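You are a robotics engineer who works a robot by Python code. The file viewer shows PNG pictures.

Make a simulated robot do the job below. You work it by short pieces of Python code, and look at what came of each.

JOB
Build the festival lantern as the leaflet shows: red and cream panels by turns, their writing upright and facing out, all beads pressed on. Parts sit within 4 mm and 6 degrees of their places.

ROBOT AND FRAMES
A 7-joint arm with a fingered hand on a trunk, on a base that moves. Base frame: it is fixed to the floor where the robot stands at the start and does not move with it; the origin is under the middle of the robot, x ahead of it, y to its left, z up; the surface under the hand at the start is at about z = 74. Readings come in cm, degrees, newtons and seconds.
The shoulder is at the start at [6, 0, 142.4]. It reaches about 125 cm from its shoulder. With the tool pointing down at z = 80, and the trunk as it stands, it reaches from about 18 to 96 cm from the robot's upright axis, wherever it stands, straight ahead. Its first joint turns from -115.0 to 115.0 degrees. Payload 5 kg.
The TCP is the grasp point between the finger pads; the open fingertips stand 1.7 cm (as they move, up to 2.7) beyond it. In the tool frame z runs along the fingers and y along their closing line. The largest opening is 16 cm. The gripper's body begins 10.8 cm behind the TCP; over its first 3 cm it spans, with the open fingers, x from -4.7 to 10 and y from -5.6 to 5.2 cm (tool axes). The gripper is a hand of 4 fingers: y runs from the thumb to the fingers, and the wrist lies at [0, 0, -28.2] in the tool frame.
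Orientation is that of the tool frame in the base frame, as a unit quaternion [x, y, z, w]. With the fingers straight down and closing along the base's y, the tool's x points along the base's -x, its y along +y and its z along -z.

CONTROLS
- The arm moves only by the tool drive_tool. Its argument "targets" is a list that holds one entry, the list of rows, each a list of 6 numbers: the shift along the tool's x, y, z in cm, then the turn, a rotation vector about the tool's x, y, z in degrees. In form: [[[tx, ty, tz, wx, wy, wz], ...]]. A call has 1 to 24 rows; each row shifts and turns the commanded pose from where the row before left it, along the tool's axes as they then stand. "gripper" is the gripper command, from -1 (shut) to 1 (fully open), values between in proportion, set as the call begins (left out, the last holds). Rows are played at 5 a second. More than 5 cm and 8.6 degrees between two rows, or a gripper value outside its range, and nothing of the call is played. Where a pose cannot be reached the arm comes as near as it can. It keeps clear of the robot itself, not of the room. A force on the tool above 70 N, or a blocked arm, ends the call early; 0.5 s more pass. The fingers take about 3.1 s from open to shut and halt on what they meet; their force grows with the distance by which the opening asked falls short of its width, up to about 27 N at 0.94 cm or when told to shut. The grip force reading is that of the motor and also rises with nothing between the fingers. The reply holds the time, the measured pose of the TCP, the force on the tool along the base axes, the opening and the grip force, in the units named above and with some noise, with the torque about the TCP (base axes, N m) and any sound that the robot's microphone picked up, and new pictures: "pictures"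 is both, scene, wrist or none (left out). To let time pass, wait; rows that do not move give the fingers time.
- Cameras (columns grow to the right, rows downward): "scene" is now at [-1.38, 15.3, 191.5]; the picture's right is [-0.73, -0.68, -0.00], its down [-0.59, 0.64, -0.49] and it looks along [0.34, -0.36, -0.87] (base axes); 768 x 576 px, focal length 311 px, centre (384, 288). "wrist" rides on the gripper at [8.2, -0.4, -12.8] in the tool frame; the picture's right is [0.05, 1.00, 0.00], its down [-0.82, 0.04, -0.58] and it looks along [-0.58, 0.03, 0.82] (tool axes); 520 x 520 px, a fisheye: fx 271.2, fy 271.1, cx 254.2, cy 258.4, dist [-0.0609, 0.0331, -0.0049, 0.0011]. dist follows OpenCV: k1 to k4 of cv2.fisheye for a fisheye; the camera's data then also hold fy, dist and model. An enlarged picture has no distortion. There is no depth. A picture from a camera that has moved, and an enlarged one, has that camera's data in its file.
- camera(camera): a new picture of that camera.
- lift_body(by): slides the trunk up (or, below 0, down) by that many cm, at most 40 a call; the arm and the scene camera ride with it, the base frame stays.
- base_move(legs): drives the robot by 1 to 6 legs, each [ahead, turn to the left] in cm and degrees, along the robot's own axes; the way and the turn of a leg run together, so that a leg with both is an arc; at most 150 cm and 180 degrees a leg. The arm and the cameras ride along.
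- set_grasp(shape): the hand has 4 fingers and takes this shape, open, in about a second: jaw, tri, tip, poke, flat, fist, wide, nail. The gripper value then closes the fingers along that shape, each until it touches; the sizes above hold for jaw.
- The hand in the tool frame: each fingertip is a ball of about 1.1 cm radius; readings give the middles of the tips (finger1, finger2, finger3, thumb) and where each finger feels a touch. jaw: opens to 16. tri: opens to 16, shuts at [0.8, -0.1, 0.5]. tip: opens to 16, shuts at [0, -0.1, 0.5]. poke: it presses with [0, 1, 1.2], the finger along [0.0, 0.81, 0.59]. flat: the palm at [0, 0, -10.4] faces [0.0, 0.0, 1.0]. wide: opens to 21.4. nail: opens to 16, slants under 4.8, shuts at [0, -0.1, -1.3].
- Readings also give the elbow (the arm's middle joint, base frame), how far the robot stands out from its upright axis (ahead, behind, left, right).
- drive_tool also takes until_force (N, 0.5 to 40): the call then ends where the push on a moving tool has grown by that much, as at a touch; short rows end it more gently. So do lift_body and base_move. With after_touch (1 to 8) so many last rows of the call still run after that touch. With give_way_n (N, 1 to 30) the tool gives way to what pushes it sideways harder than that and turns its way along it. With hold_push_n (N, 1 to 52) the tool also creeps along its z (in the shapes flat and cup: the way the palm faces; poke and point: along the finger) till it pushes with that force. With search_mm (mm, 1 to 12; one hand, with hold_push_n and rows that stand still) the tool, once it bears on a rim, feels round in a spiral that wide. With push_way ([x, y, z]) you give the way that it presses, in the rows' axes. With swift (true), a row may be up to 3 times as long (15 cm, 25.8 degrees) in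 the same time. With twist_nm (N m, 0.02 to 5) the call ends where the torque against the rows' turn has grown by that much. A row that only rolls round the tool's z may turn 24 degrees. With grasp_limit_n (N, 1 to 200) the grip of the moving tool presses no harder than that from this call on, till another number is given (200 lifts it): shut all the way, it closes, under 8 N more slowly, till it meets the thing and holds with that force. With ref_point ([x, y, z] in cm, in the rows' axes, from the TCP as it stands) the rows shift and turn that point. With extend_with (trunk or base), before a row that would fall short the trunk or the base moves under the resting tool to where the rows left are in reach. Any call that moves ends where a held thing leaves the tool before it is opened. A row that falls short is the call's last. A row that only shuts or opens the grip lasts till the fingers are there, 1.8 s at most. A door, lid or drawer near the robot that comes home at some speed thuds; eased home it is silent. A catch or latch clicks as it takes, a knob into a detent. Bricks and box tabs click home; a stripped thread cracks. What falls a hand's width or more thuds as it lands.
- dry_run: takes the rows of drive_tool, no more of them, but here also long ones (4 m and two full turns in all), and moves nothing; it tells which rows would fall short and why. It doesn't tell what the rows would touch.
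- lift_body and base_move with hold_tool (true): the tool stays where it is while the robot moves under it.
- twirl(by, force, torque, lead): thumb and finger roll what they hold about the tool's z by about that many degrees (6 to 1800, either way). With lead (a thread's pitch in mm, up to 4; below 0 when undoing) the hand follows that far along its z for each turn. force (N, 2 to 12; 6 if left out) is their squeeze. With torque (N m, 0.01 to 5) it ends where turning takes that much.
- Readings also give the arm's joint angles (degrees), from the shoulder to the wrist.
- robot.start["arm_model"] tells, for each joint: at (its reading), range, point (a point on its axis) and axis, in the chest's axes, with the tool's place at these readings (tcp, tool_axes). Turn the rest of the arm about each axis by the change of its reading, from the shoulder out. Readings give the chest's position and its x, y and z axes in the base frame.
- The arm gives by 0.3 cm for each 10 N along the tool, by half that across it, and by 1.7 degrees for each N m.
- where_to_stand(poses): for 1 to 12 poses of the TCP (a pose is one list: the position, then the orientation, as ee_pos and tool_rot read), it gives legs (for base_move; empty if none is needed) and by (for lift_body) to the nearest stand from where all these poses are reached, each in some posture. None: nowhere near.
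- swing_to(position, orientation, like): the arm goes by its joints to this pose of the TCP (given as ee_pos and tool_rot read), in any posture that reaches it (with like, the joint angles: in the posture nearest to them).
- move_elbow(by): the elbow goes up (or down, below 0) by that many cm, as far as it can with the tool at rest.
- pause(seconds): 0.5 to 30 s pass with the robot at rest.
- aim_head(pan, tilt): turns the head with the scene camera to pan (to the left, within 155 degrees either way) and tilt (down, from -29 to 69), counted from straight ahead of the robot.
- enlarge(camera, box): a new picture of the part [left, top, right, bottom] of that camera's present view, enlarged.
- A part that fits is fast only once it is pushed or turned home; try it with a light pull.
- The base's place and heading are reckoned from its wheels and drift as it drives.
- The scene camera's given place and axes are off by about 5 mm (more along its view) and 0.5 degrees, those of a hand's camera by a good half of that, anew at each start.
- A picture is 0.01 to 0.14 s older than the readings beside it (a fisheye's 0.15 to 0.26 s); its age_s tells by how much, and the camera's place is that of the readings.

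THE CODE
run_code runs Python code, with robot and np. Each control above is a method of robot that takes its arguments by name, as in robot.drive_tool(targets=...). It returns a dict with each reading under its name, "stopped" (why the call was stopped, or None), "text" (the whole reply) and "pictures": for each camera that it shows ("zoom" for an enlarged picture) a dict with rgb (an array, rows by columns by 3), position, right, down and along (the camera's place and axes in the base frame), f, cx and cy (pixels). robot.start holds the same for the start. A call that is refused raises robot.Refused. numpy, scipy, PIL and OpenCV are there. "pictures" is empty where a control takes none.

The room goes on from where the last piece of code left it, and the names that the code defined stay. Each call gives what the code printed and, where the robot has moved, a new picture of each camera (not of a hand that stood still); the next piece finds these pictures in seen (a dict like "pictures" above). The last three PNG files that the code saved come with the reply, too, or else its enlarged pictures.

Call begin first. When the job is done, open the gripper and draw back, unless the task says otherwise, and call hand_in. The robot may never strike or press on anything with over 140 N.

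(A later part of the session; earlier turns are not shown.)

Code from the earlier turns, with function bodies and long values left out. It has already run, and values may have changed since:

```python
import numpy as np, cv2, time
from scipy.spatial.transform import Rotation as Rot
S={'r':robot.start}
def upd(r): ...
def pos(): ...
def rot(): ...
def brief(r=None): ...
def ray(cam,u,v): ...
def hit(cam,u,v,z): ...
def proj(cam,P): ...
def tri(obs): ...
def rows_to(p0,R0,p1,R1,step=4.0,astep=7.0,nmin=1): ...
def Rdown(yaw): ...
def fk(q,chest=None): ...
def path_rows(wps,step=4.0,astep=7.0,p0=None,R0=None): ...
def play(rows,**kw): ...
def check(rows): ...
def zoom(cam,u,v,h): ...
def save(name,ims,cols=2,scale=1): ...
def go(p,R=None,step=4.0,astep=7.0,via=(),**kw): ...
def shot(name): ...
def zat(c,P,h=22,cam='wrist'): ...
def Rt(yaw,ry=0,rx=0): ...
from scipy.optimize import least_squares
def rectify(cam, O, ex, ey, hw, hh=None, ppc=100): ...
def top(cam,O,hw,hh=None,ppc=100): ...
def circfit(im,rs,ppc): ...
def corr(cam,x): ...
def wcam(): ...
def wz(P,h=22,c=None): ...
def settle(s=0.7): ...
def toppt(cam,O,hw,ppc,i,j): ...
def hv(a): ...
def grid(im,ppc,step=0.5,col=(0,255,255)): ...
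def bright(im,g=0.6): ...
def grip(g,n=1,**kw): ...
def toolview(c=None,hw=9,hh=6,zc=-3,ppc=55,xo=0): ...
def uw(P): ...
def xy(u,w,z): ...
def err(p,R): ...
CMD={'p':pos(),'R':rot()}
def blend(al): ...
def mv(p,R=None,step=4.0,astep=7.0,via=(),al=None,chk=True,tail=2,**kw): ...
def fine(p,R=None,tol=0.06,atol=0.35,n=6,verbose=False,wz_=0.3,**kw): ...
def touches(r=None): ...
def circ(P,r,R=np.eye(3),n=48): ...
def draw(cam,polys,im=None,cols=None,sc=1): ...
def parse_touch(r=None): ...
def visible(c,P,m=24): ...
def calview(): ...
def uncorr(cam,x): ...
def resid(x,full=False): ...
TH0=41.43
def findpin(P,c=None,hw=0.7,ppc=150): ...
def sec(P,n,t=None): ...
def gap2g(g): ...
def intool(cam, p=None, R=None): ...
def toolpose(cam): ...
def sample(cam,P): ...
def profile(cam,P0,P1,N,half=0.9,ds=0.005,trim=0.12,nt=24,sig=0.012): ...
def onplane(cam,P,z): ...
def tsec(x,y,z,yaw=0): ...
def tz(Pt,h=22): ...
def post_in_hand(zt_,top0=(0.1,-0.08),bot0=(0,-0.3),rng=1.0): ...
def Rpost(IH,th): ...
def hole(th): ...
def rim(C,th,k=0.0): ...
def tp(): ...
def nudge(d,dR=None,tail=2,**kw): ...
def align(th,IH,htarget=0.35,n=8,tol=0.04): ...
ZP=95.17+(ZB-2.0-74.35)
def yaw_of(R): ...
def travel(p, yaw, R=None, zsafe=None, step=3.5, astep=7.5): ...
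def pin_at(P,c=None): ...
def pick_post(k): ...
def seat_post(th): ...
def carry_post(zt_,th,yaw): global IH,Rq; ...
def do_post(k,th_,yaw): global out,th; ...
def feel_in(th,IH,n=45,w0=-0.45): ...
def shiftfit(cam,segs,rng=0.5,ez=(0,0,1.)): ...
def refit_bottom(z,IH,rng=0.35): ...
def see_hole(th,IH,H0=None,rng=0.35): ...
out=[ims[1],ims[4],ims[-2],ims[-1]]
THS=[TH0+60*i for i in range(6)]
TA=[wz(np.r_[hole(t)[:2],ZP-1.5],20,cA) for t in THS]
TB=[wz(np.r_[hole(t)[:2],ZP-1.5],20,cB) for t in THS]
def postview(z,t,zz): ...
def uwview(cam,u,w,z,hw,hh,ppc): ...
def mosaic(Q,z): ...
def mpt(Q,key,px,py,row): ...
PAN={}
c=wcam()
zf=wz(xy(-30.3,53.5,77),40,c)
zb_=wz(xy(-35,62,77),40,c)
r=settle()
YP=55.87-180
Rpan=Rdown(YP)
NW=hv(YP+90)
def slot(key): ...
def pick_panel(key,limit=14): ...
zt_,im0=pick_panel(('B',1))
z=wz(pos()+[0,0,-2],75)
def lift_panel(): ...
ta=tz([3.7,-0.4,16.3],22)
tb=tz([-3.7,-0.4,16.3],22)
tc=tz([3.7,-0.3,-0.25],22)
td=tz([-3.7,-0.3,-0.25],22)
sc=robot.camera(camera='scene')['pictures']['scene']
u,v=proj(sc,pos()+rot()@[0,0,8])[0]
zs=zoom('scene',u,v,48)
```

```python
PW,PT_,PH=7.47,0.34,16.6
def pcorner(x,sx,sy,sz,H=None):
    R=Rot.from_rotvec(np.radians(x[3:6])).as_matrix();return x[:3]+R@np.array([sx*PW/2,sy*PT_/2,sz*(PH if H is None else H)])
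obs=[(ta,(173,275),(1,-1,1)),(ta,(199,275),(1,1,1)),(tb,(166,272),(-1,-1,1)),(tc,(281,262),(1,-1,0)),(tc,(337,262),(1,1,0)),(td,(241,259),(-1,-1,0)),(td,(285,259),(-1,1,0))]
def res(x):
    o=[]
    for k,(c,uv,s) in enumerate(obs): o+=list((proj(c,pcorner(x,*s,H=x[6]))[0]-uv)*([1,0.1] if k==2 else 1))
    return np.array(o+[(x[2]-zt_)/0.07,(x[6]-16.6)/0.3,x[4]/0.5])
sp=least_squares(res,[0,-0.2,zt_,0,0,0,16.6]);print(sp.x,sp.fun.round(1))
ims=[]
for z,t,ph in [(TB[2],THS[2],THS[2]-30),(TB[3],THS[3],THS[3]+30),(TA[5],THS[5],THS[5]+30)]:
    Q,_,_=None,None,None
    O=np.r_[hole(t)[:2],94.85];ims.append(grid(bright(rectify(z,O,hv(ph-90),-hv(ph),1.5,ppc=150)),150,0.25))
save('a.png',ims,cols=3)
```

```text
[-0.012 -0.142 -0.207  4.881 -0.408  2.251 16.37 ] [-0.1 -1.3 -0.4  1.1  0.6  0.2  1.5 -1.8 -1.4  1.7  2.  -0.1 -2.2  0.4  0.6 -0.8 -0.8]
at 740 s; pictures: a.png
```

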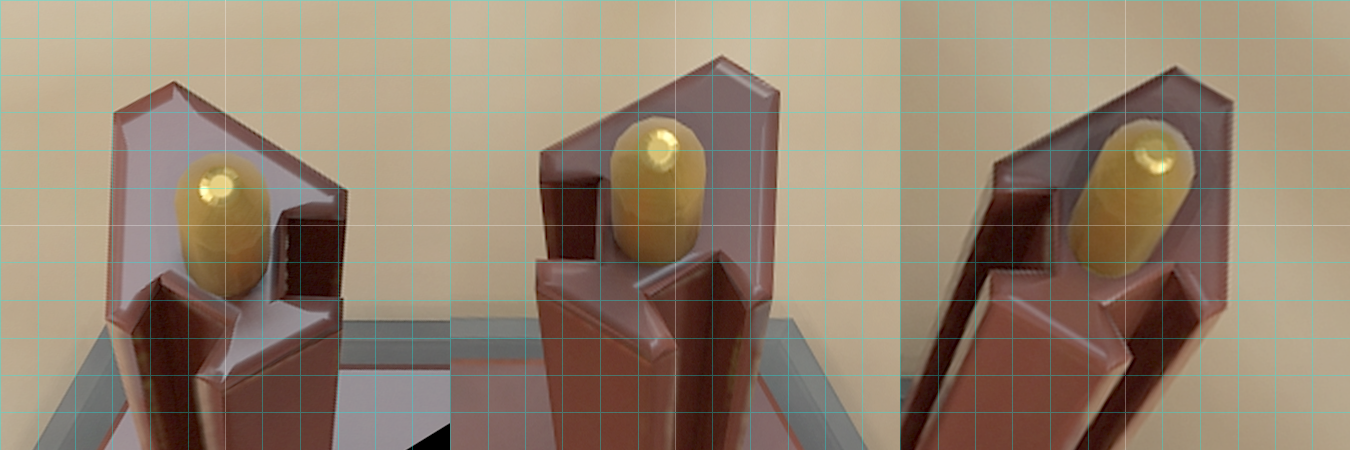

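```python
PH=16.4;XP=sp.x[:6].copy();ZTOP=94.85
def side(ph):
    near=np.r_[hole(ph-30)[:2],ZTOP];far=np.r_[hole(ph+30)[:2],ZTOP]
    return near,far
def Rpanel(XP,ph): return Rdown(ph+90)@Rot.from_rotvec(np.radians(XP[3:6])).as_matrix().T
ph=TH0+90;yaw=ph+90-360
near,far=side(ph);Rq=Rpanel(XP,ph);print(Rq[:,0],(near-far)/8.52)
M=(near+far)/2
pt=M+[0,0,3.0]-Rq@pcorner(XP,0,0,1)
travel(pt+[0,0,2],yaw,Rq,zsafe=117);mv(pt,Rq,step=1);fine(pt,Rq,tol=0.12);settle();print(S['r']['joint angles'],S['r']['touch'])
def ppoly(p,R,XP):
    f=lambda *s:p+R@pcorner(XP,*s)
    return [np.array([f(1,-1,1),f(1,1,1),f(-1,1,1),f(-1,-1,1),f(1,-1,1)]),np.array([f(1,-1,1),f(1,-1,0),f(1,1,0),f(1,1,1)])]
def look_panel(ph,XP):
    near,far=side(ph);ims=[]
    for P,t in ((near,ph-30),(far,ph+30)):
        z=wz(P+[0,0,0.7],22);p,R=toolpose(z)
        ims.append(draw(z,[sec(P,hv(t))]+ppoly(p,R,XP)[:1],bright(z['rgb']),sc=1.5)[130:650,130:650])
    return ims
save('a.png',look_panel(ph,XP))
```

```text
[0.723 0.691 0.005] [0.75  0.662 0.   ]
[-18.6, 36.3, -14.3, 116.7, 11.6, 24.9, 43.1] [[3.19, 0.07, 0.54], [-0.06, -0.01, 0.51], [-3.02, -0.15, 0.48], [0.03, -0.39, 0.42]]
at 746 s; pictures: scene, wrist, a.png
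```

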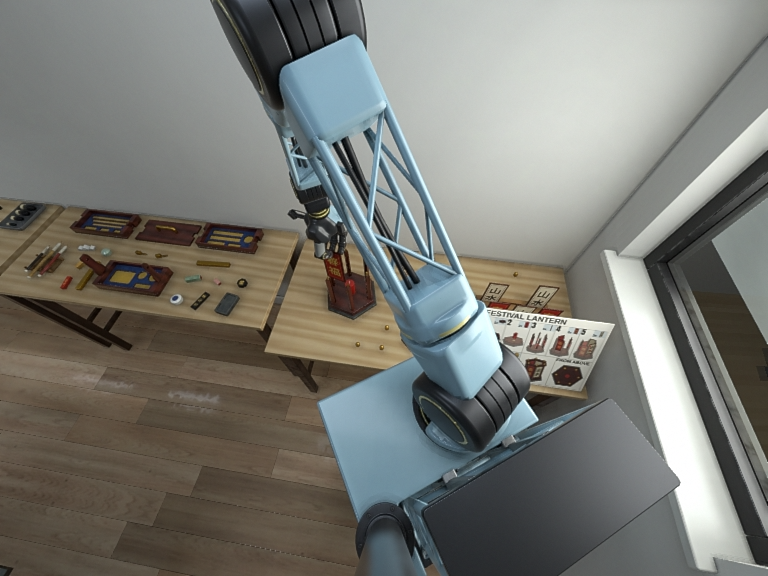

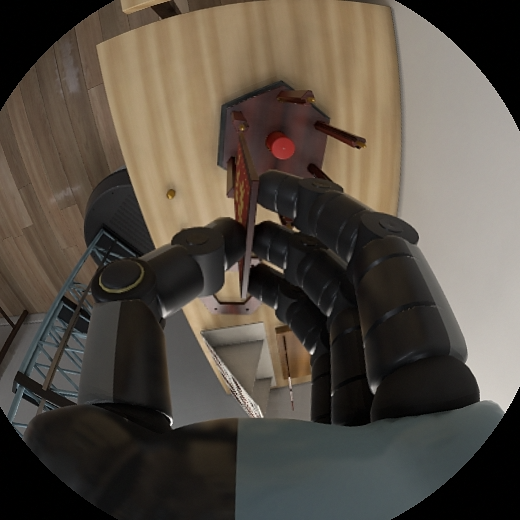

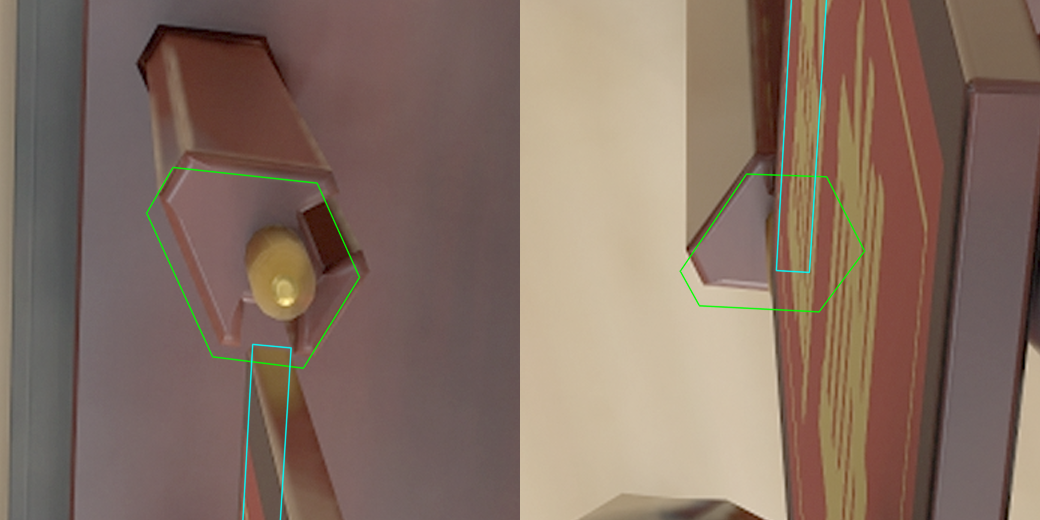

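```python
def edge1d(cam,lines,N,rng=0.3):
    g=np.arange(-rng,rng+1e-6,0.005);acc=0
    for P0,P1,mode in lines:
        s,d=profile(cam,P0,P1,N,half=rng*1.1,trim=0.0,nt=40)
        resp={'any':np.linalg.norm(d,axis=1),'up':np.maximum(d[:,1],0),'down':np.maximum(-d[:,1],0)}[mode]
        acc=acc+np.sqrt(np.interp(g,s,resp))
    return g[acc.argmax()]
def pintip(z,P,hw=0.55,ppc=120):
    im=top(z,P,hw,ppc=ppc).astype(np.float32)
    g=im[...,0]+im[...,1]-1.3*im[...,2];g1=cv2.GaussianBlur(g,(0,0),9)
    j,i=np.unravel_index(g1.argmax(),g1.shape)
    return np.array(P,float)+[(i+.5)/ppc-hw,-((j+.5)/ppc-hw),0]
GR=np.array([[0.80,0.42],[0.80,0.265],[0.41,0.265],[0.41,-0.265],[0.80,-0.265],[0.80,-0.5]])
def see_panel(ph,XP,refit=True):
    near,far=side(ph);a=(near-far)/np.linalg.norm(near-far);n=-hv(ph)
    zn=wz(near+[0,0,1.0]-0.5*a,22);zf=wz(far+[0,0,0.7],22);p,R=toolpose(zn)
    f=lambda *s:p+R@pcorner(XP,*s)
    tn=ph-30;Q=sec(near,hv(tn))
    tip=pintip(zn,near+[0,0,ZP-ZTOP]);N0=np.r_[tip[:2],ZTOP];Q=sec(N0,hv(tn))
    # Q: 0 nose(+t),1 wide(+t),2 back(+t),3 back(-t),4 wide(-t),5 nose(-t); +t is the panel's side
    d,s1=shiftfit(zn,[(Q[0],Q[1],N0,'any'),(Q[5],Q[0],N0,'any'),(Q[4],Q[5],N0,'any'),(Q[2],Q[3],N0,'any')],0.1);Np=N0+d
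    F0=far+(Np-near);Qf=sec(F0,hv(ph+30))
    d,s2=shiftfit(zf,[(Qf[5],Qf[0],F0,'any'),(Qf[4],Qf[5],F0,'any'),(Qf[0],Qf[0]+0.45*(Qf[1]-Qf[0]),F0,'any')],0.25);Fp=F0+d
    yn=yf=0
    if refit:
        yn=edge1d(zn,[(f(1,-1,0.97),f(1,-1,0.8),'any'),(f(1,1,0.97),f(1,1,0.8),'any')],n)
        yf=edge1d(zf,[(f(-1,-1,0.93),f(-1,-1,0.78),'any')],n)
    cn=f(1,0,1)+yn*n;cf=f(-1,0,1)+yf*n
    eyn=(Np-cn)@n;eyf=(Fp-cf)@n;ex=(Np-cn)@a-(8.52-PW)/2;h=(cn[2]+cf[2])/2-ZTOP
    bot=np.array([cn-n*PT_/2,cn+n*PT_/2,cf+n*PT_/2,cf-n*PT_/2,cn-n*PT_/2])
    up=(f(0,0,0)-f(0,0,1))*0.2
    ims=[draw(z,[sec(P,hv(t)),bot,np.array([bot[k],bot[k]+up]),np.array([bot[k2],bot[k2]+up])],bright(z['rgb']),sc=1.5,cols=[(0,255,0)]+[(0,255,255)]*3)[130:650,130:650] for z,P,t,k,k2 in ((zn,Np,ph-30,0,1),(zf,Fp,ph+30,3,3))]
    txt='ex %.2f eyn %.2f eyf %.2f h %.2f (dz %.2f) | refit %.2f %.2f span %.2f'%(ex,eyn,eyf,h,cn[2]-cf[2],yn,yf,(Np-Fp)@a)
    return dict(ex=ex,eyn=eyn,eyf=eyf,h=h,a=a,n=n,ims=ims,txt=txt,yn=yn,yf=yf)
m=see_panel(ph,XP);print(m['txt']);save('a.png',m['ims'])
```

```text
ex -0.14 eyn 0.14 eyf 0.13 h 2.82 (dz 0.03) | refit -0.01 -0.05 span 8.41
at 746 s; pictures: a.png
```

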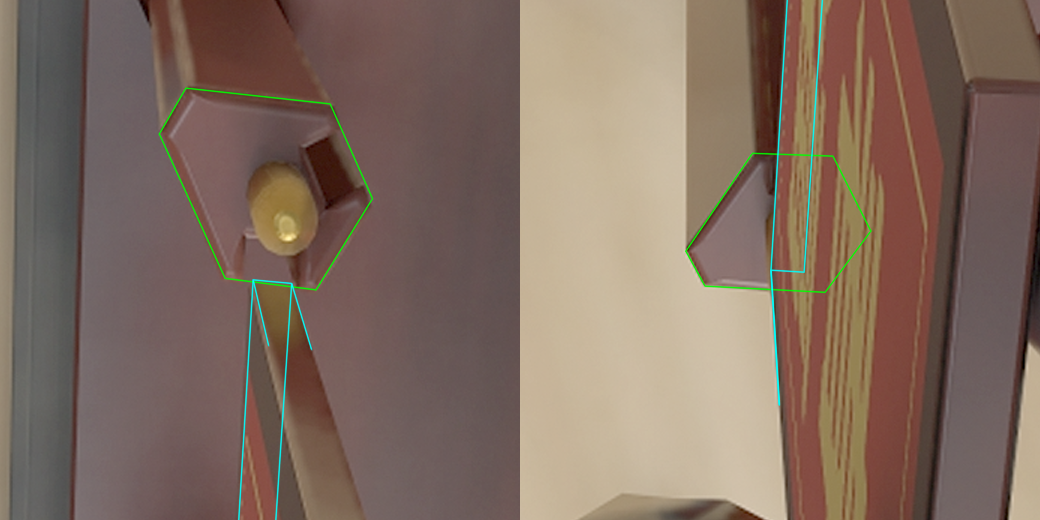

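```python
def feel_panel(ph,XP,n=40,w0=-0.25,hend=-0.6):
    log=[];nc=0;allims=[]
    for i in range(n):
        r=settle(0.6);Fz=r['mean force'][2]-w0
        m=see_panel(ph,XP);allims.append(m['ims']);h=m['h'];ex=m['ex']+0.03;ey=(m['eyn']+m['eyf'])/2;dy=m['eyn']-m['eyf']
        log.append('%.2f,%.2f,%.2f/%.2f/%.1f'%(ex,m['eyn'],m['eyf'],h,Fz))
        if h<hend and Fz<1.5: print('ex,eyn,eyf/h/F:',' '.join(log));return True,allims
        if h<hend-0.3: break
        ne=max(abs(ex),abs(m['eyn']),abs(m['eyf']))
        if Fz>0.8: nc+=1
        if nc>5: nc=0;nudge([0,0,0.8]);log.append('lift');continue
        if Fz>2.0: dz=0.07
        elif Fz>0.8: dz=0.0
        elif h>0.5: dz=-min(0.6,h-0.3) if ne<0.17 else 0
        elif ne<0.09 or h<-0.3: dz=-0.17
        else: dz=-0.03
        k=0.6 if h>-0.25 else 0.2
        d=np.clip(k*ex,-0.15,0.15)*m['a']+np.clip(k*ey,-0.15,0.15)*m['n']
        sgn=np.cross(m['a'],m['n'])[2]
        dR=Rot.from_rotvec([0,0,sgn*np.clip(k*dy/PW,-0.015,0.015)]).as_matrix()
        nudge(d+[0,0,dz],dR,tail=1)
    print('ex,eyn,eyf/h/F:',' '.join(log));return False,allims
ok,A=feel_panel(ph,XP,18)
save('a.png',A[len(A)//2]+A[-1],scale=0.8)
```

```text
ex,eyn,eyf/h/F: -0.11,0.16,0.12/2.82/0.1 0.00,0.14,0.14/2.34/-0.4 -0.03,0.02,0.05/1.61/0.0 0.07,0.05,0.07/1.05/0.4 0.04,0.11,0.02/0.43/-0.1 -0.00,-0.02,-0.04/0.38/0.1 -0.12,0.03,0.15/0.28/0.2 -0.03,0.03,-0.07/0.20/-0.2 -0.04,-0.01,0.14/0.00/0.1 0.03,-0.00,-0.10/0.03/0.3 -0.08,0.00,0.15/0.10/0.2 0.08,-0.03,-0.13/0.03/0.2 0.06,-0.02,-0.12/0.01/0.3 -0.03,0.02,0.15/0.01/0.1 -0.04,0.10,0.15/0.03/0.3 0.08,0.01,-0.09/-0.18/-0.3 0.05,-0.01,0.14/-0.20/-0.1 0.13,-0.01,0.14/-0.37/0.4
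at 767 s; pictures: scene, wrist, a.png
```

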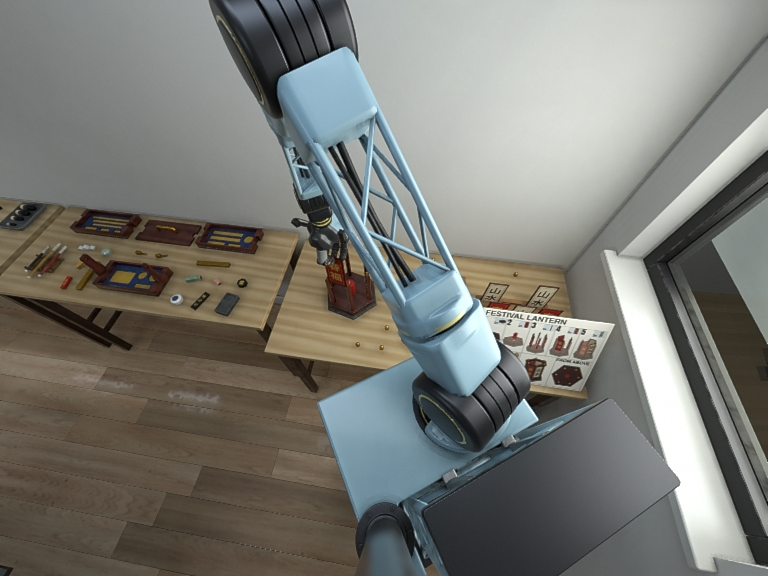

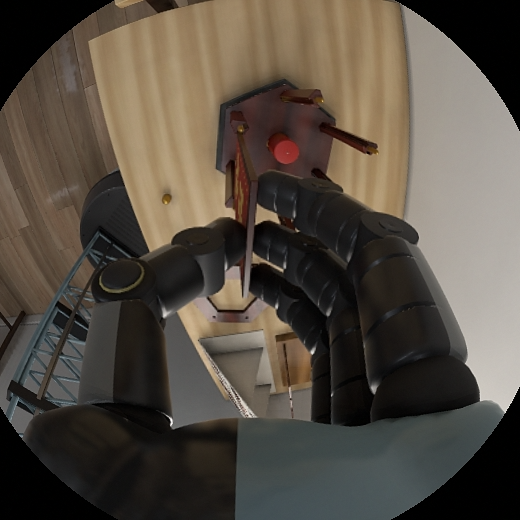

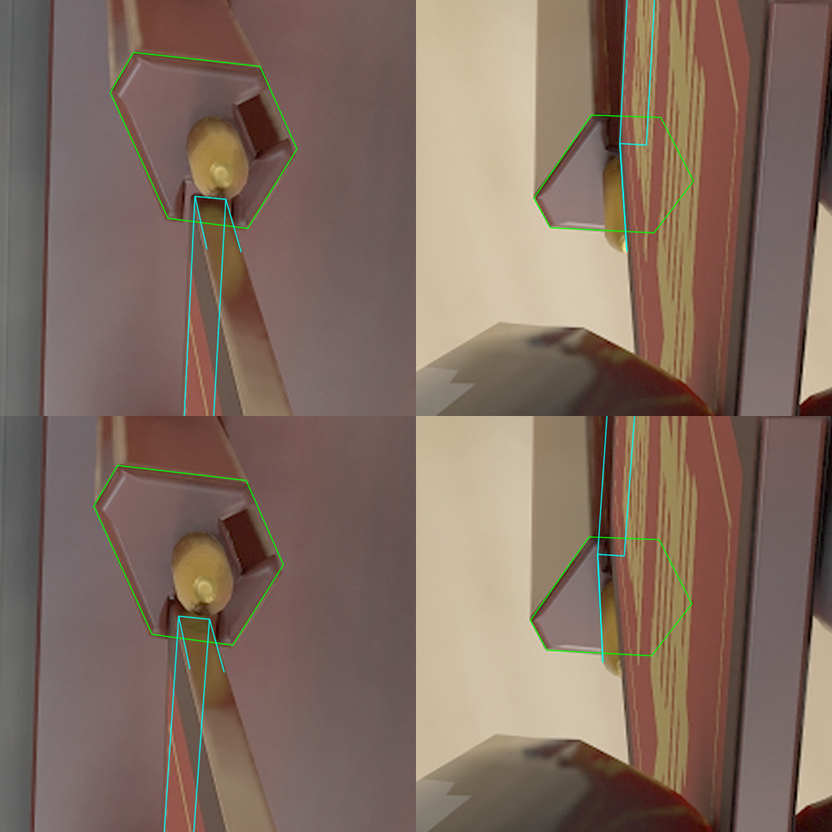

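```python
sgn=np.cross(m['a'],m['n'])[2]
nudge(-0.05*m['n']+0.04*m['a'],Rot.from_rotvec([0,0,sgn*0.08/PW]).as_matrix())
r=nudge([0,0,-1.5],step=0.12,until_force=1.8);r=settle();print(r['ee_pos'],r['mean force'],r['wrist_torque'])
m=see_panel(ph,XP,refit=False);print(m['txt']);save('a.png',m['ims'],scale=0.8)
```

```text
[65.43, 5.22, 109.14] [-0.05, 0.01, -0.19] [0.0, -0.01, 0.0]
ex 0.09 eyn -0.15 eyf -0.14 h -1.94 (dz 0.00) | refit 0.00 0.00 span 8.60
at 771 s; pictures: scene, wrist, a.png
```

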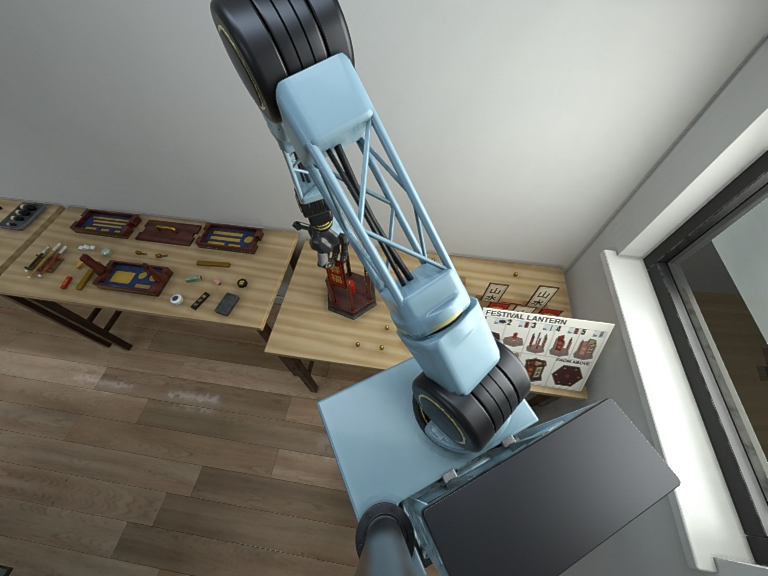

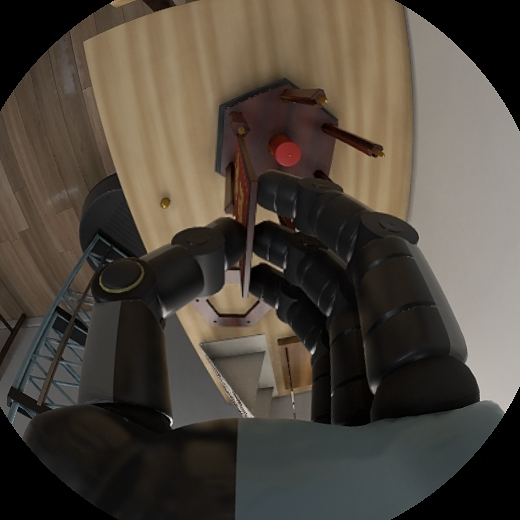

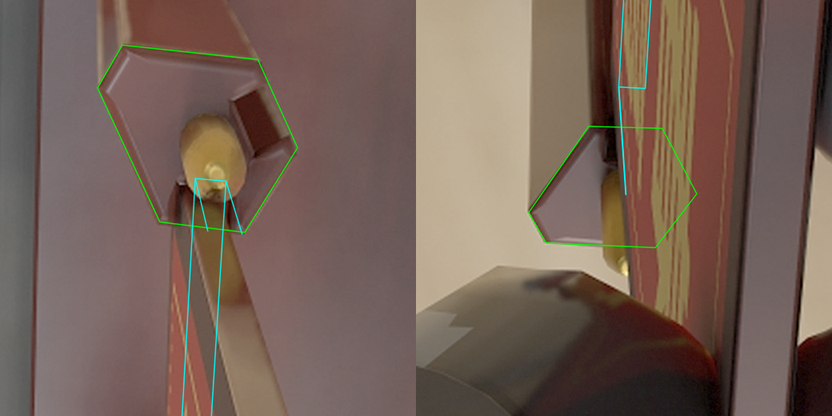

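```python
def slide_panel(ph,XP,zend=96.2):
    near,far=side(ph);M=(near+far)/2
    for zt in (104,100,zend):
        p,R=tp();c=p+R@pcorner(XP,0,0,0);e=(M-c)*[1,1,0]
        r=nudge(np.clip(0.4*e,-0.1,0.1)+[0,0,zt-CMD['p'][2]],step=0.5,until_force=2.5);st=r['stopped'];r=settle(0.6)
        print(r['ee_pos'],'top off',e[:2],r['mean force'],r['wrist_torque'])
        if st: return False
    return True
ok=slide_panel(ph,XP);print(S['r']['touch'])
near,far=side(ph)
z=wz(near,40);z2=wz(far,40)
save('a.png',[draw(z,[sec(near,hv(ph-30))],bright(z['rgb'])),draw(z2,[sec(far,hv(ph+30))],bright(z2['rgb']))],scale=0.8)
```

```text
[65.41, 5.45, 103.89] top off [-0.061  0.077] [0.01, 0.29, 0.05] [0.01, -0.02, 0.02]
[65.41, 5.13, 100.0] top off [-0.231 -0.114] [0.19, 0.03, 0.12] [-0.02, -0.02, -0.01]
[65.07, 5.28, 96.16] top off [-0.217  0.152] [0.16, 0.02, -0.34] [-0.02, 0.03, -0.01]
[[3.09, 0.09, 0.5], [-0.03, 0.0, 0.63], [-3.06, -0.11, 0.63], [-0.02, -0.41, 0.41]]
at 781 s; pictures: scene, wrist, a.png
```

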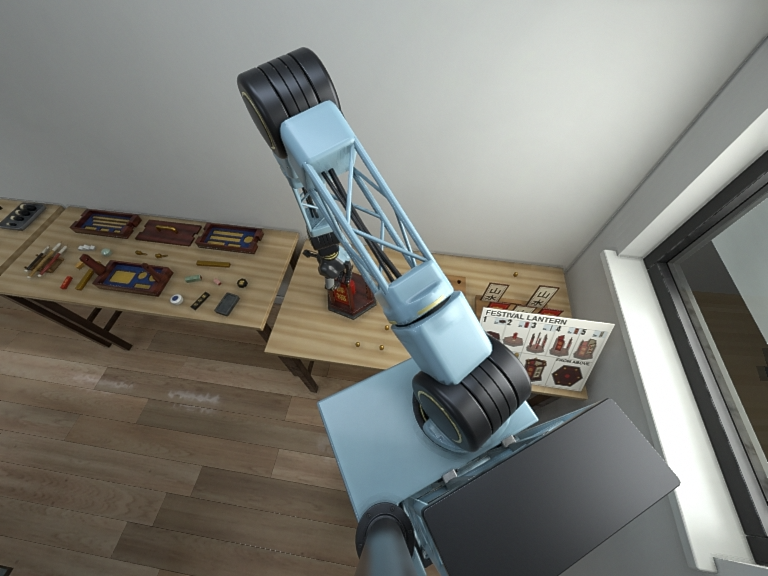

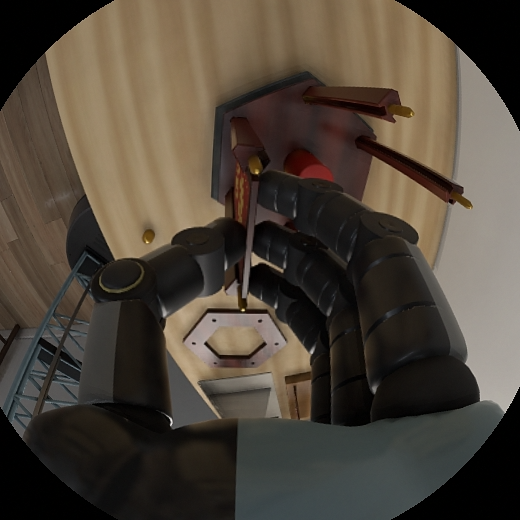

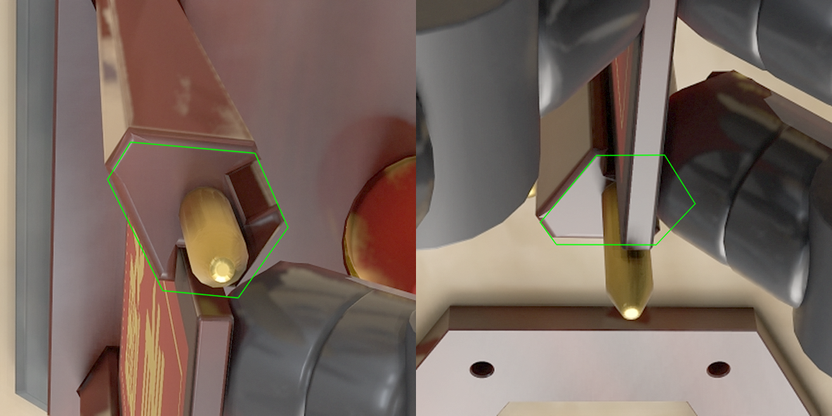

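```python
r=nudge([0,0,-2.1],step=0.15,until_force=1.8);brief();print(r['touch'])
r=nudge([0,0,0.1])
r=grip(gap2g(1.6),3);print(touches());r=settle();brief()
nudge([0,0,5.5],step=1);settle()
z=wz((near+far)/2,75)
save('a.png',[draw(z,[sec(near,hv(ph-30)),sec(far,hv(ph+30))],bright(z['rgb']))])
```

```text
STOPPED stopped in row 13: the force on the tool changed by as much as was asked; the commanded pose now lies on the row's line, as far along as the tool got
t 783.7 pos [65.3, 5.31, 94.54] rot [0.928, 0.37, 0.019, 0.039] F [-1.0, 0.0, 0.9] T [-0.01, -0.05, 0.01] gap 0.02 gf 14.2 stop stopped in row 13: the force on the tool changed by as much as was asked; the commanded pose now lies on the row's line, as far along as the tool got
[[3.05, 0.05, 0.51], [0.01, 0.05, 0.53], [-3.01, -0.1, 0.62], [-0.04, -0.41, 0.36]]
[]
t 786.8 pos [65.23, 5.17, 94.75] rot [0.928, 0.371, 0.018, 0.038] F [0.1, -0.1, 0.5] T [-0.02, -0.05, -0.01] gap 1.64 gf 0.0 stop None
at 789 s; pictures: scene, wrist, a.png
```

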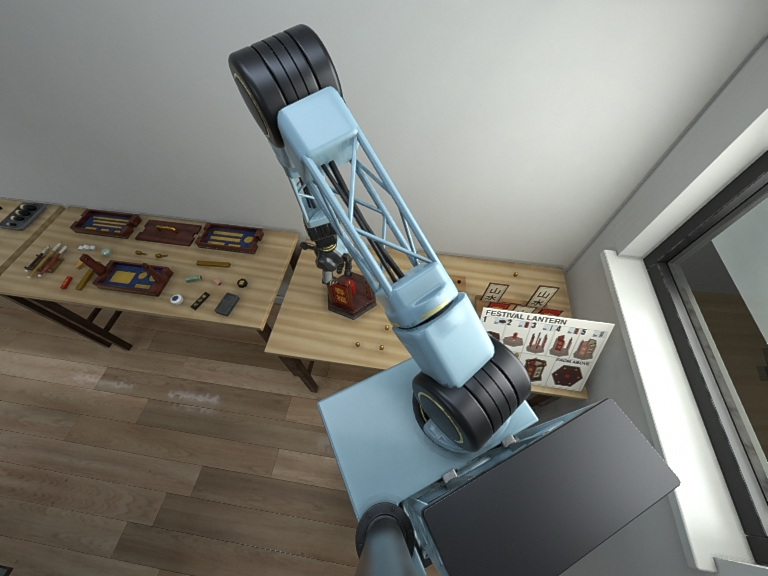

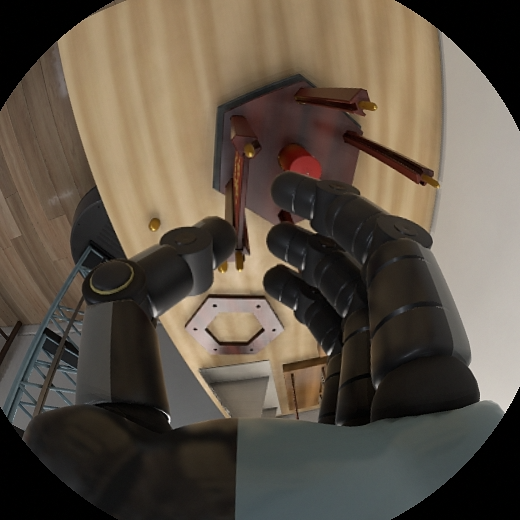

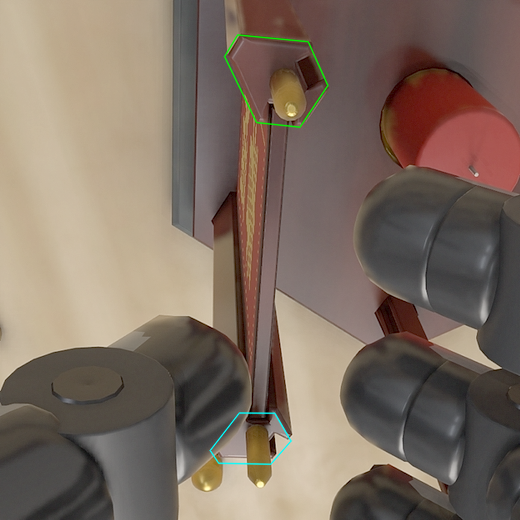

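```python
PH=16.55
def panel_in_hand(zt_):
    X=np.array([0,-0.15,zt_,4.5,0,1.5])
    ta=tz([3.7,-1.2,zt_+PH],24);tc=tz([2.7,-0.2,zt_],24);td=tz([-3.2,-0.3,zt_],22)
    ey=np.array([0,1.,0]);ex=np.array([1.,0,0])
    for it,rg in enumerate((1.2,0.3,0.15)):
        f=lambda *s:pcorner(X,*s)
        ynt=edge1d(tc,[(f(.95,-1,0),f(.5,-1,0),'any'),(f(.95,1,0),f(.5,1,0),'any')],ey,min(rg,0.35))+f(.72,0,0)[1]
        yft=edge1d(td,[(f(-.98,-1,0),f(-.7,-1,0),'any'),(f(-.98,1,0),f(-.88,1,0),'any')],ey,min(rg,0.35))+f(-.88,0,0)[1]
        ynb=edge1d(ta,[(f(1,-1,.98),f(1,-1,.94),'any'),(f(1,1,.98),f(1,1,.94),'up'),(f(1,1,.98),f(1,1,.94),'up')],ey,rg)+f(1,0,.96)[1]
        rz=(ynt-yft)/(0.8*PW);y0=ynt-rz*0.36*PW
        X[1]=y0;X[5]=np.degrees(rz);X[3]=-np.degrees(np.arcsin((ynb-y0-rz*PW/2)/(0.96*PH)))
        f=lambda *s:pcorner(X,*s)
        xt=edge1d(td,[(f(-1,-.7,0),f(-1,.7,0),'down')],ex,0.5)+f(-1,0,0)[0]
        xb=edge1d(ta,[(f(1,-.7,1),f(1,.7,1),'up')],ex,0.6)+f(1,0,1)[0]
        X[0]+=xt-f(-1,0,0)[0];f=lambda *s:pcorner(X,*s);X[4]+=np.degrees((xb-f(1,0,1)[0])/PH)
    f=lambda *s:pcorner(X,*s)
    polys=[np.array([f(1,-1,0),f(1,1,0),f(-1,1,0),f(-1,-1,0),f(1,-1,0)]),np.array([f(1,-1,0),f(1,-1,1),f(1,1,1),f(1,1,0)])]
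    print('panel in hand',X)
    return X,[draw(t,polys,bright(t['rgb'])) for t in (ta,tc,td)]
def see_panel(ph,XP,refit=True):
    near,far=side(ph);a=(near-far)/np.linalg.norm(near-far);n=-hv(ph)
    zn=wz(near+[0,0,1.0]-0.5*a,22);zf=wz(far+[0,0,1.5],22);p,R=toolpose(zn)
    f=lambda *s:p+R@pcorner(XP,*s)
    tn=ph-30
    tip=pintip(zn,near+[0,0,ZP-ZTOP]);N0=np.r_[tip[:2],ZTOP];Q=sec(N0,hv(tn))
    d,s1=shiftfit(zn,[(Q[0],Q[1],N0,'any'),(Q[5],Q[0],N0,'any'),(Q[4],Q[5],N0,'any'),(Q[2],Q[3],N0,'any')],0.1);Np=N0+d
    F0=far+(Np-near);Qf=sec(F0,hv(ph+30))
    d,s2=shiftfit(zf,[(Qf[5],Qf[0],F0,'any'),(Qf[4],Qf[5],F0,'any'),(Qf[0],Qf[0]+0.45*(Qf[1]-Qf[0]),F0,'any')],0.3);Fp=F0+d
    yn=yf=0;h=(f(1,0,1)[2]+f(-1,0,1)[2])/2-ZTOP
    if refit:
        yn=edge1d(zn,[(f(1,-1,0.95),f(1,-1,0.75),'any'),(f(1,1,0.95),f(1,1,0.75),'any')],n)
        f0=1-max(0.05,(2.4-h)/PH)
        yf=yn+edge1d(zf,[(f(-1,-1,f0)+yn*n,f(-1,-1,f0-0.07)+yn*n,'any')],n,0.12)
    cn=f(1,0,1)+yn*n;cf=f(-1,0,1)+yf*n
    eyn=(Np-cn)@n;eyf=(Fp-cf)@n;ex=(Np-cn)@a-(8.52-PW)/2
    bot=np.array([cn-n*PT_/2,cn+n*PT_/2,cf+n*PT_/2,cf-n*PT_/2,cn-n*PT_/2])
    up=(f(0,0,0)-f(0,0,1))*0.25
    ims=[draw(z,[sec(P,hv(t)),bot,np.array([bot[k],bot[k]+up]),np.array([bot[k2],bot[k2]+up])],bright(z['rgb']),sc=1.5,cols=[(0,255,0)]+[(0,255,255)]*3)[130:650,130:650] for z,P,t,k,k2 in ((zn,Np,ph-30,0,1),(zf,Fp,ph+30,3,3))]
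    txt='ex %.2f eyn %.2f eyf %.2f h %.2f (dz %.2f) | refit %.2f %.2f span %.2f'%(ex,eyn,eyf,h,cn[2]-cf[2],yn,yf,(Np-Fp)@a)
    return dict(ex=ex,eyn=eyn,eyf=eyf,h=h,a=a,n=n,ims=ims,txt=txt,yn=yn,yf=yf)
def fetch_panel(key,ph_,yaw):
    global XP,ph,Rq,out
    ph=ph_;out=[]
    try:
        zt_,im0=pick_panel(key);out.append(im0)
        t=S['r']['touch'];assert t[3] is not None and sum(x is not None for x in t)>=3
        nudge([0,0,1.0],step=0.3);r=nudge([0,0,4],step=0.7);brief()
        nudge([0,0,20.5],step=2.5)
        travel([55,-17,116.5],-60,zsafe=116.5);r=settle();print(r['touch'])
        XP,ims=panel_in_hand(zt_);out+=ims
        assert abs(XP[3]-4.5)<4 and abs(XP[4])<2 and abs(XP[5])<5
        near,far=side(ph);Rq=Rpanel(XP,ph);pt=(near+far)/2+[0,0,3.0]-Rq@pcorner(XP,0,0,1)
        travel(pt+[0,0,2],yaw,Rq,zsafe=117);mv(pt,Rq,step=1);fine(pt,Rq,tol=0.12);settle();print(S['r']['joint angles'])
        m=see_panel(ph,XP);print(m['txt']);out+=m['ims']
    finally: save('a.png',out,cols=3,scale=0.7)
fetch_panel(('F',2),TH0+210,TH0+300-360)
```

```text
t 812.8 pos [33.81, -46.88, 90.87] rot [0.885, 0.465, 0.002, 0.001] F [0.1, -0.1, -0.9] T [-0.02, -0.02, -0.05] gap 0.01 gf 14.1 stop None
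[[3.01, 0.02, 0.61], [0.0, 0.19, 0.57], [-3.13, 0.07, 0.55], [0.03, -0.32, 0.44]] [[2.95, 0.82, 0.58], [-0.01, 0.93, 0.6], [-2.98, 1.01, 0.55], [0.0, -1.28, 0.39]] [-0.02, -0.04, -0.51]
t 816.0 pos [33.9, -46.79, 96.0] rot [0.883, 0.47, 0.0, -0.002] F [0.2, -0.1, 0.0] T [-0.04, -0.02, -0.02] gap 0.01 gf 14.2 stop None
[[3.03, -0.1, 0.54], [0.01, 0.08, 0.64], [-3.11, 0.21, 0.56], [0.05, -0.27, 0.53]]
panel in hand [ 0.045 -0.009 -0.258  4.384  0.    -2.666]
[35.9, 43.5, 35.5, 110.7, -34.1, 35.9, -48.7]
ex -0.10 eyn 0.10 eyf 0.01 h 3.17 (dz 0.04) | refit -0.05 -0.03 span 8.44
at 829 s; pictures: scene, wrist, a.png
```

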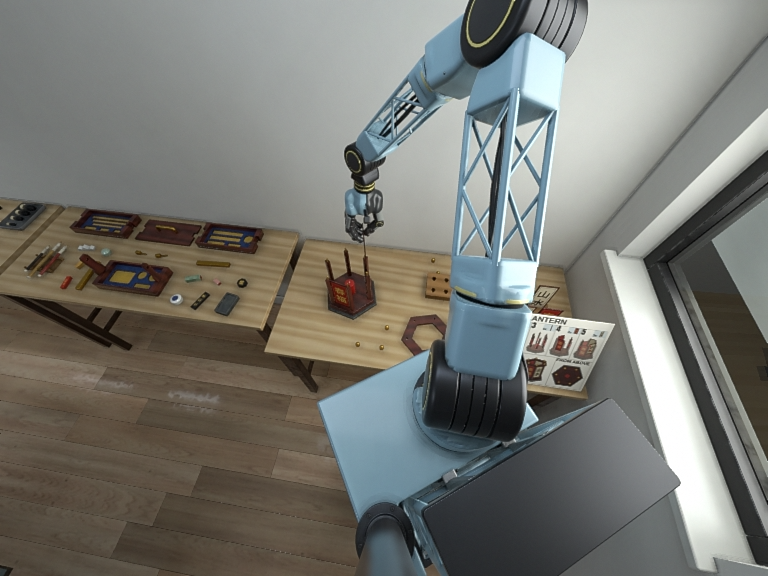

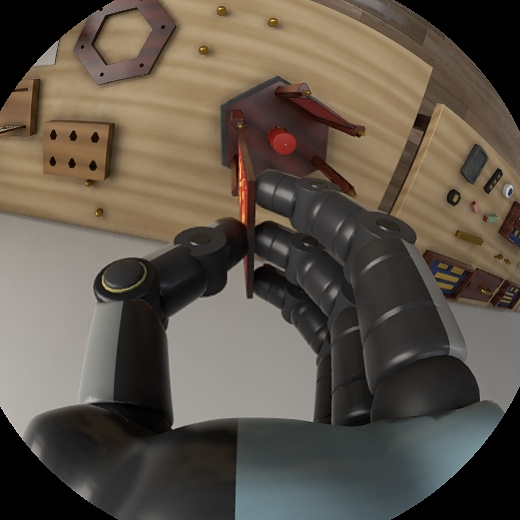

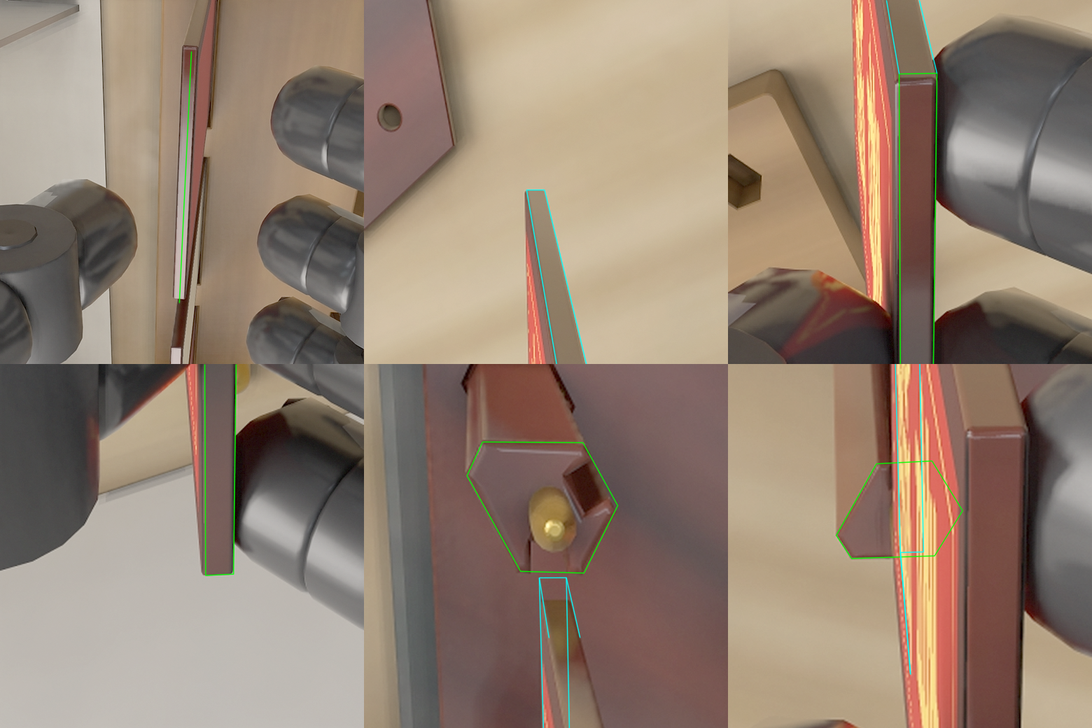

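```python
def refit_panel(X,do_x=True,rg=0.3):
    X=X.copy();f=lambda *s:pcorner(X,*s)
    ta=tz(f(1,0,0.92),22);tc=tz([2.7,-0.2,X[2]],24);td=tz([-3.2,-0.3,X[2]],22)
    ey=np.array([0,1.,0]);ex=np.array([1.,0,0])
    for it in range(2):
        ynt=edge1d(tc,[(f(.95,-1,0),f(.5,-1,0),'any'),(f(.95,1,0),f(.5,1,0),'any')],ey,0.14)+f(.72,0,0)[1]
        yft=edge1d(td,[(f(-.98,-1,0),f(-.7,-1,0),'any'),(f(-.98,1,0),f(-.88,1,0),'any')],ey,0.14)+f(-.88,0,0)[1]
        ynb=edge1d(ta,[(f(1,-1,.95),f(1,-1,.75),'any'),(f(1,1,.95),f(1,1,.75),'any')],ey,rg if it==0 else 0.08)+f(1,0,.85)[1]
        rz=(ynt-yft)/(0.8*PW);y0=ynt-rz*0.36*PW
        X[1]=y0;X[5]=np.degrees(rz);X[3]+=-np.degrees((ynb-f(1,0,.85)[1])/(0.85*PH))
        if do_x:
            xt=edge1d(td,[(f(-1,-.7,0),f(-1,.7,0),'any')],ex,0.15);X[0]+=xt
            s,d=profile(ta,f(1,-.7,1),f(1,.7,1),ex,half=0.5 if it==0 else 0.08,trim=0,nt=20,sig=0.02)
            # the side face is browner than the base: blue falls going inward
            y=d[:,2]-0.5*d[:,0]-0.5*d[:,1];xb=s[np.argmax(y+0.15*np.abs(d[:,1]))]
            X[4]+=np.degrees(xb/PH)
    return X
X2=refit_panel(XP);print(XP,X2)
m=see_panel(ph,X2,refit=False);print(m['txt']);save('a.png',m['ims'],scale=0.8)
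```

```text
[ 0.045 -0.009 -0.258  4.384  0.    -2.666] [ 0.035 -0.033 -0.258  4.359 -0.865 -2.399]
ex 0.15 eyn 0.04 eyf 0.02 h 3.17 (dz -0.07) | refit 0.00 0.00 span 8.44
at 829 s; pictures: a.png
```

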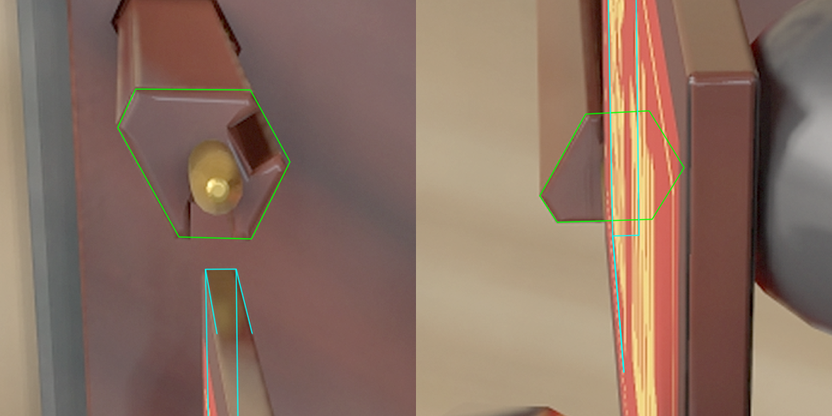

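```python
def far_bias(X):
    f=lambda *s:pcorner(X,*s);t=tz(f(-1,0,0.87),22);ey=np.array([0,1.,0])
    s,d=profile(t,f(-1,-1,0.94),f(-1,-1,0.78),ey,half=0.3,trim=0,nt=40)
    r=np.maximum(-d[:,0],0);pk=[i for i in range(1,len(r)-1) if r[i]>=r[i-1] and r[i]>=r[i+1] and r[i]>0.45*r.max()]
    return s[pk[0]]+0.02
def apply_bias(X,yb):
    X=X.copy();c0=pcorner(X,1,0,1);X[5]+=np.degrees(-yb/PW);X[1]+=(c0-pcorner(X,1,0,1))[1];return X
def feel_panel(ph,n=30,w0=-0.1,hend=-0.55):
    global XP
    log=[];nc=0;allims=[];h=3;YB=0
    for i in range(n):
        r=settle(0.6);Fz=r['mean force'][2]-w0
        if h>-0.2: XP=refit_panel(XP,do_x=h>1.7,rg=0.25)
        if i==0: YB=np.clip(far_bias(XP),-0.15,0.1);print('far bias %.2f'%YB)
        m=see_panel(ph,apply_bias(XP,YB),refit=False);allims.append(m['ims']);h=m['h'];ex=m['ex']+0.03;ey=(m['eyn']+m['eyf'])/2;dy=m['eyn']-m['eyf']
        log.append('%.2f,%.2f,%.2f/%.2f/%.1f'%(ex,m['eyn'],m['eyf'],h,Fz))
        if h<hend and Fz<1.0: print('ex,eyn,eyf/h/F:',' '.join(log));return True,allims
        if h<hend-0.1: break
        ne=max(abs(ex),abs(m['eyn']),abs(m['eyf']))
        if Fz>0.8: nc+=1
        if nc>5: nc=0;nudge([0,0,2.4]);h=2.4;log.append('lift');continue
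        if Fz>2.0: dz=0.07
        elif Fz>0.8: dz=0.0
        elif h>0.5: dz=-min(0.6,h-0.3) if ne<0.17 else 0
        elif ne<0.1 or h<-0.2: dz=-0.2
        else: dz=-0.04
        k=0.6 if h>-0.25 else 0.2
        d=np.clip(k*ex,-0.15,0.15)*m['a']+np.clip(k*ey,-0.15,0.15)*m['n']
        sgn=np.cross(m['a'],m['n'])[2]
        dR=Rot.from_rotvec([0,0,sgn*np.clip(k*dy/PW,-0.015,0.015)]).as_matrix()
        nudge(d+[0,0,dz],dR,tail=1)
    print('ex,eyn,eyf/h/F:',' '.join(log));return False,allims
def upright(ph):
    global XP,Rq
    XP=refit_panel(XP,rg=0.45);near,far=side(ph);Rq=Rpanel(XP,ph);pt=(near+far)/2+[0,0,3.0]-Rq@pcorner(XP,0,0,1)
    mv(pt,Rq,step=0.5,al=0)
def finish_panel(ph):
    r=nudge([0,0,-1.2],step=0.15,until_force=2.0);assert not r['stopped']
    assert slide_panel(ph,XP)
    r=nudge([0,0,-2.1],step=0.15,until_force=1.8);print('top of panel at %.2f'%((tp()[0][2]+pos()[2])/2-XP[2]))
    nudge([0,0,0.1]);r=grip(gap2g(1.6),3);settle();nudge([0,0,5.5],step=1);settle()
    near,far=side(ph);z=wz((near+far)/2,75)
    return draw(z,[sec(near,hv(ph-30)),sec(far,hv(ph+30))],bright(z['rgb']))
XP=X2;upright(ph)
ok,A=feel_panel(ph,20)
out=A[0]+A[-3]+A[-1]
save('a.png',out,cols=4,scale=0.6)
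```

```text
far bias -0.02
ex,eyn,eyf/h/F: -0.25,0.27,0.05/3.18/-0.2 0.07,-0.02,-0.09/3.12/-0.1 0.04,0.08,0.08/2.47/-0.3 0.04,-0.02,-0.03/1.86/-0.2 -0.42,0.10,0.08/1.37/-0.2 -0.31,0.00,-0.02/1.24/-0.5 -0.10,-0.02,0.04/1.19/0.1 0.00,0.03,0.02/0.75/-0.2 0.01,0.04,0.02/0.16/-0.3 0.04,0.04,0.03/-0.09/-0.1 0.04,0.05,0.03/-0.23/0.0 -0.06,0.04,0.05/-0.40/0.1 -0.02,0.04,0.05/-0.66/0.3
at 845 s; pictures: scene, wrist, a.png
```

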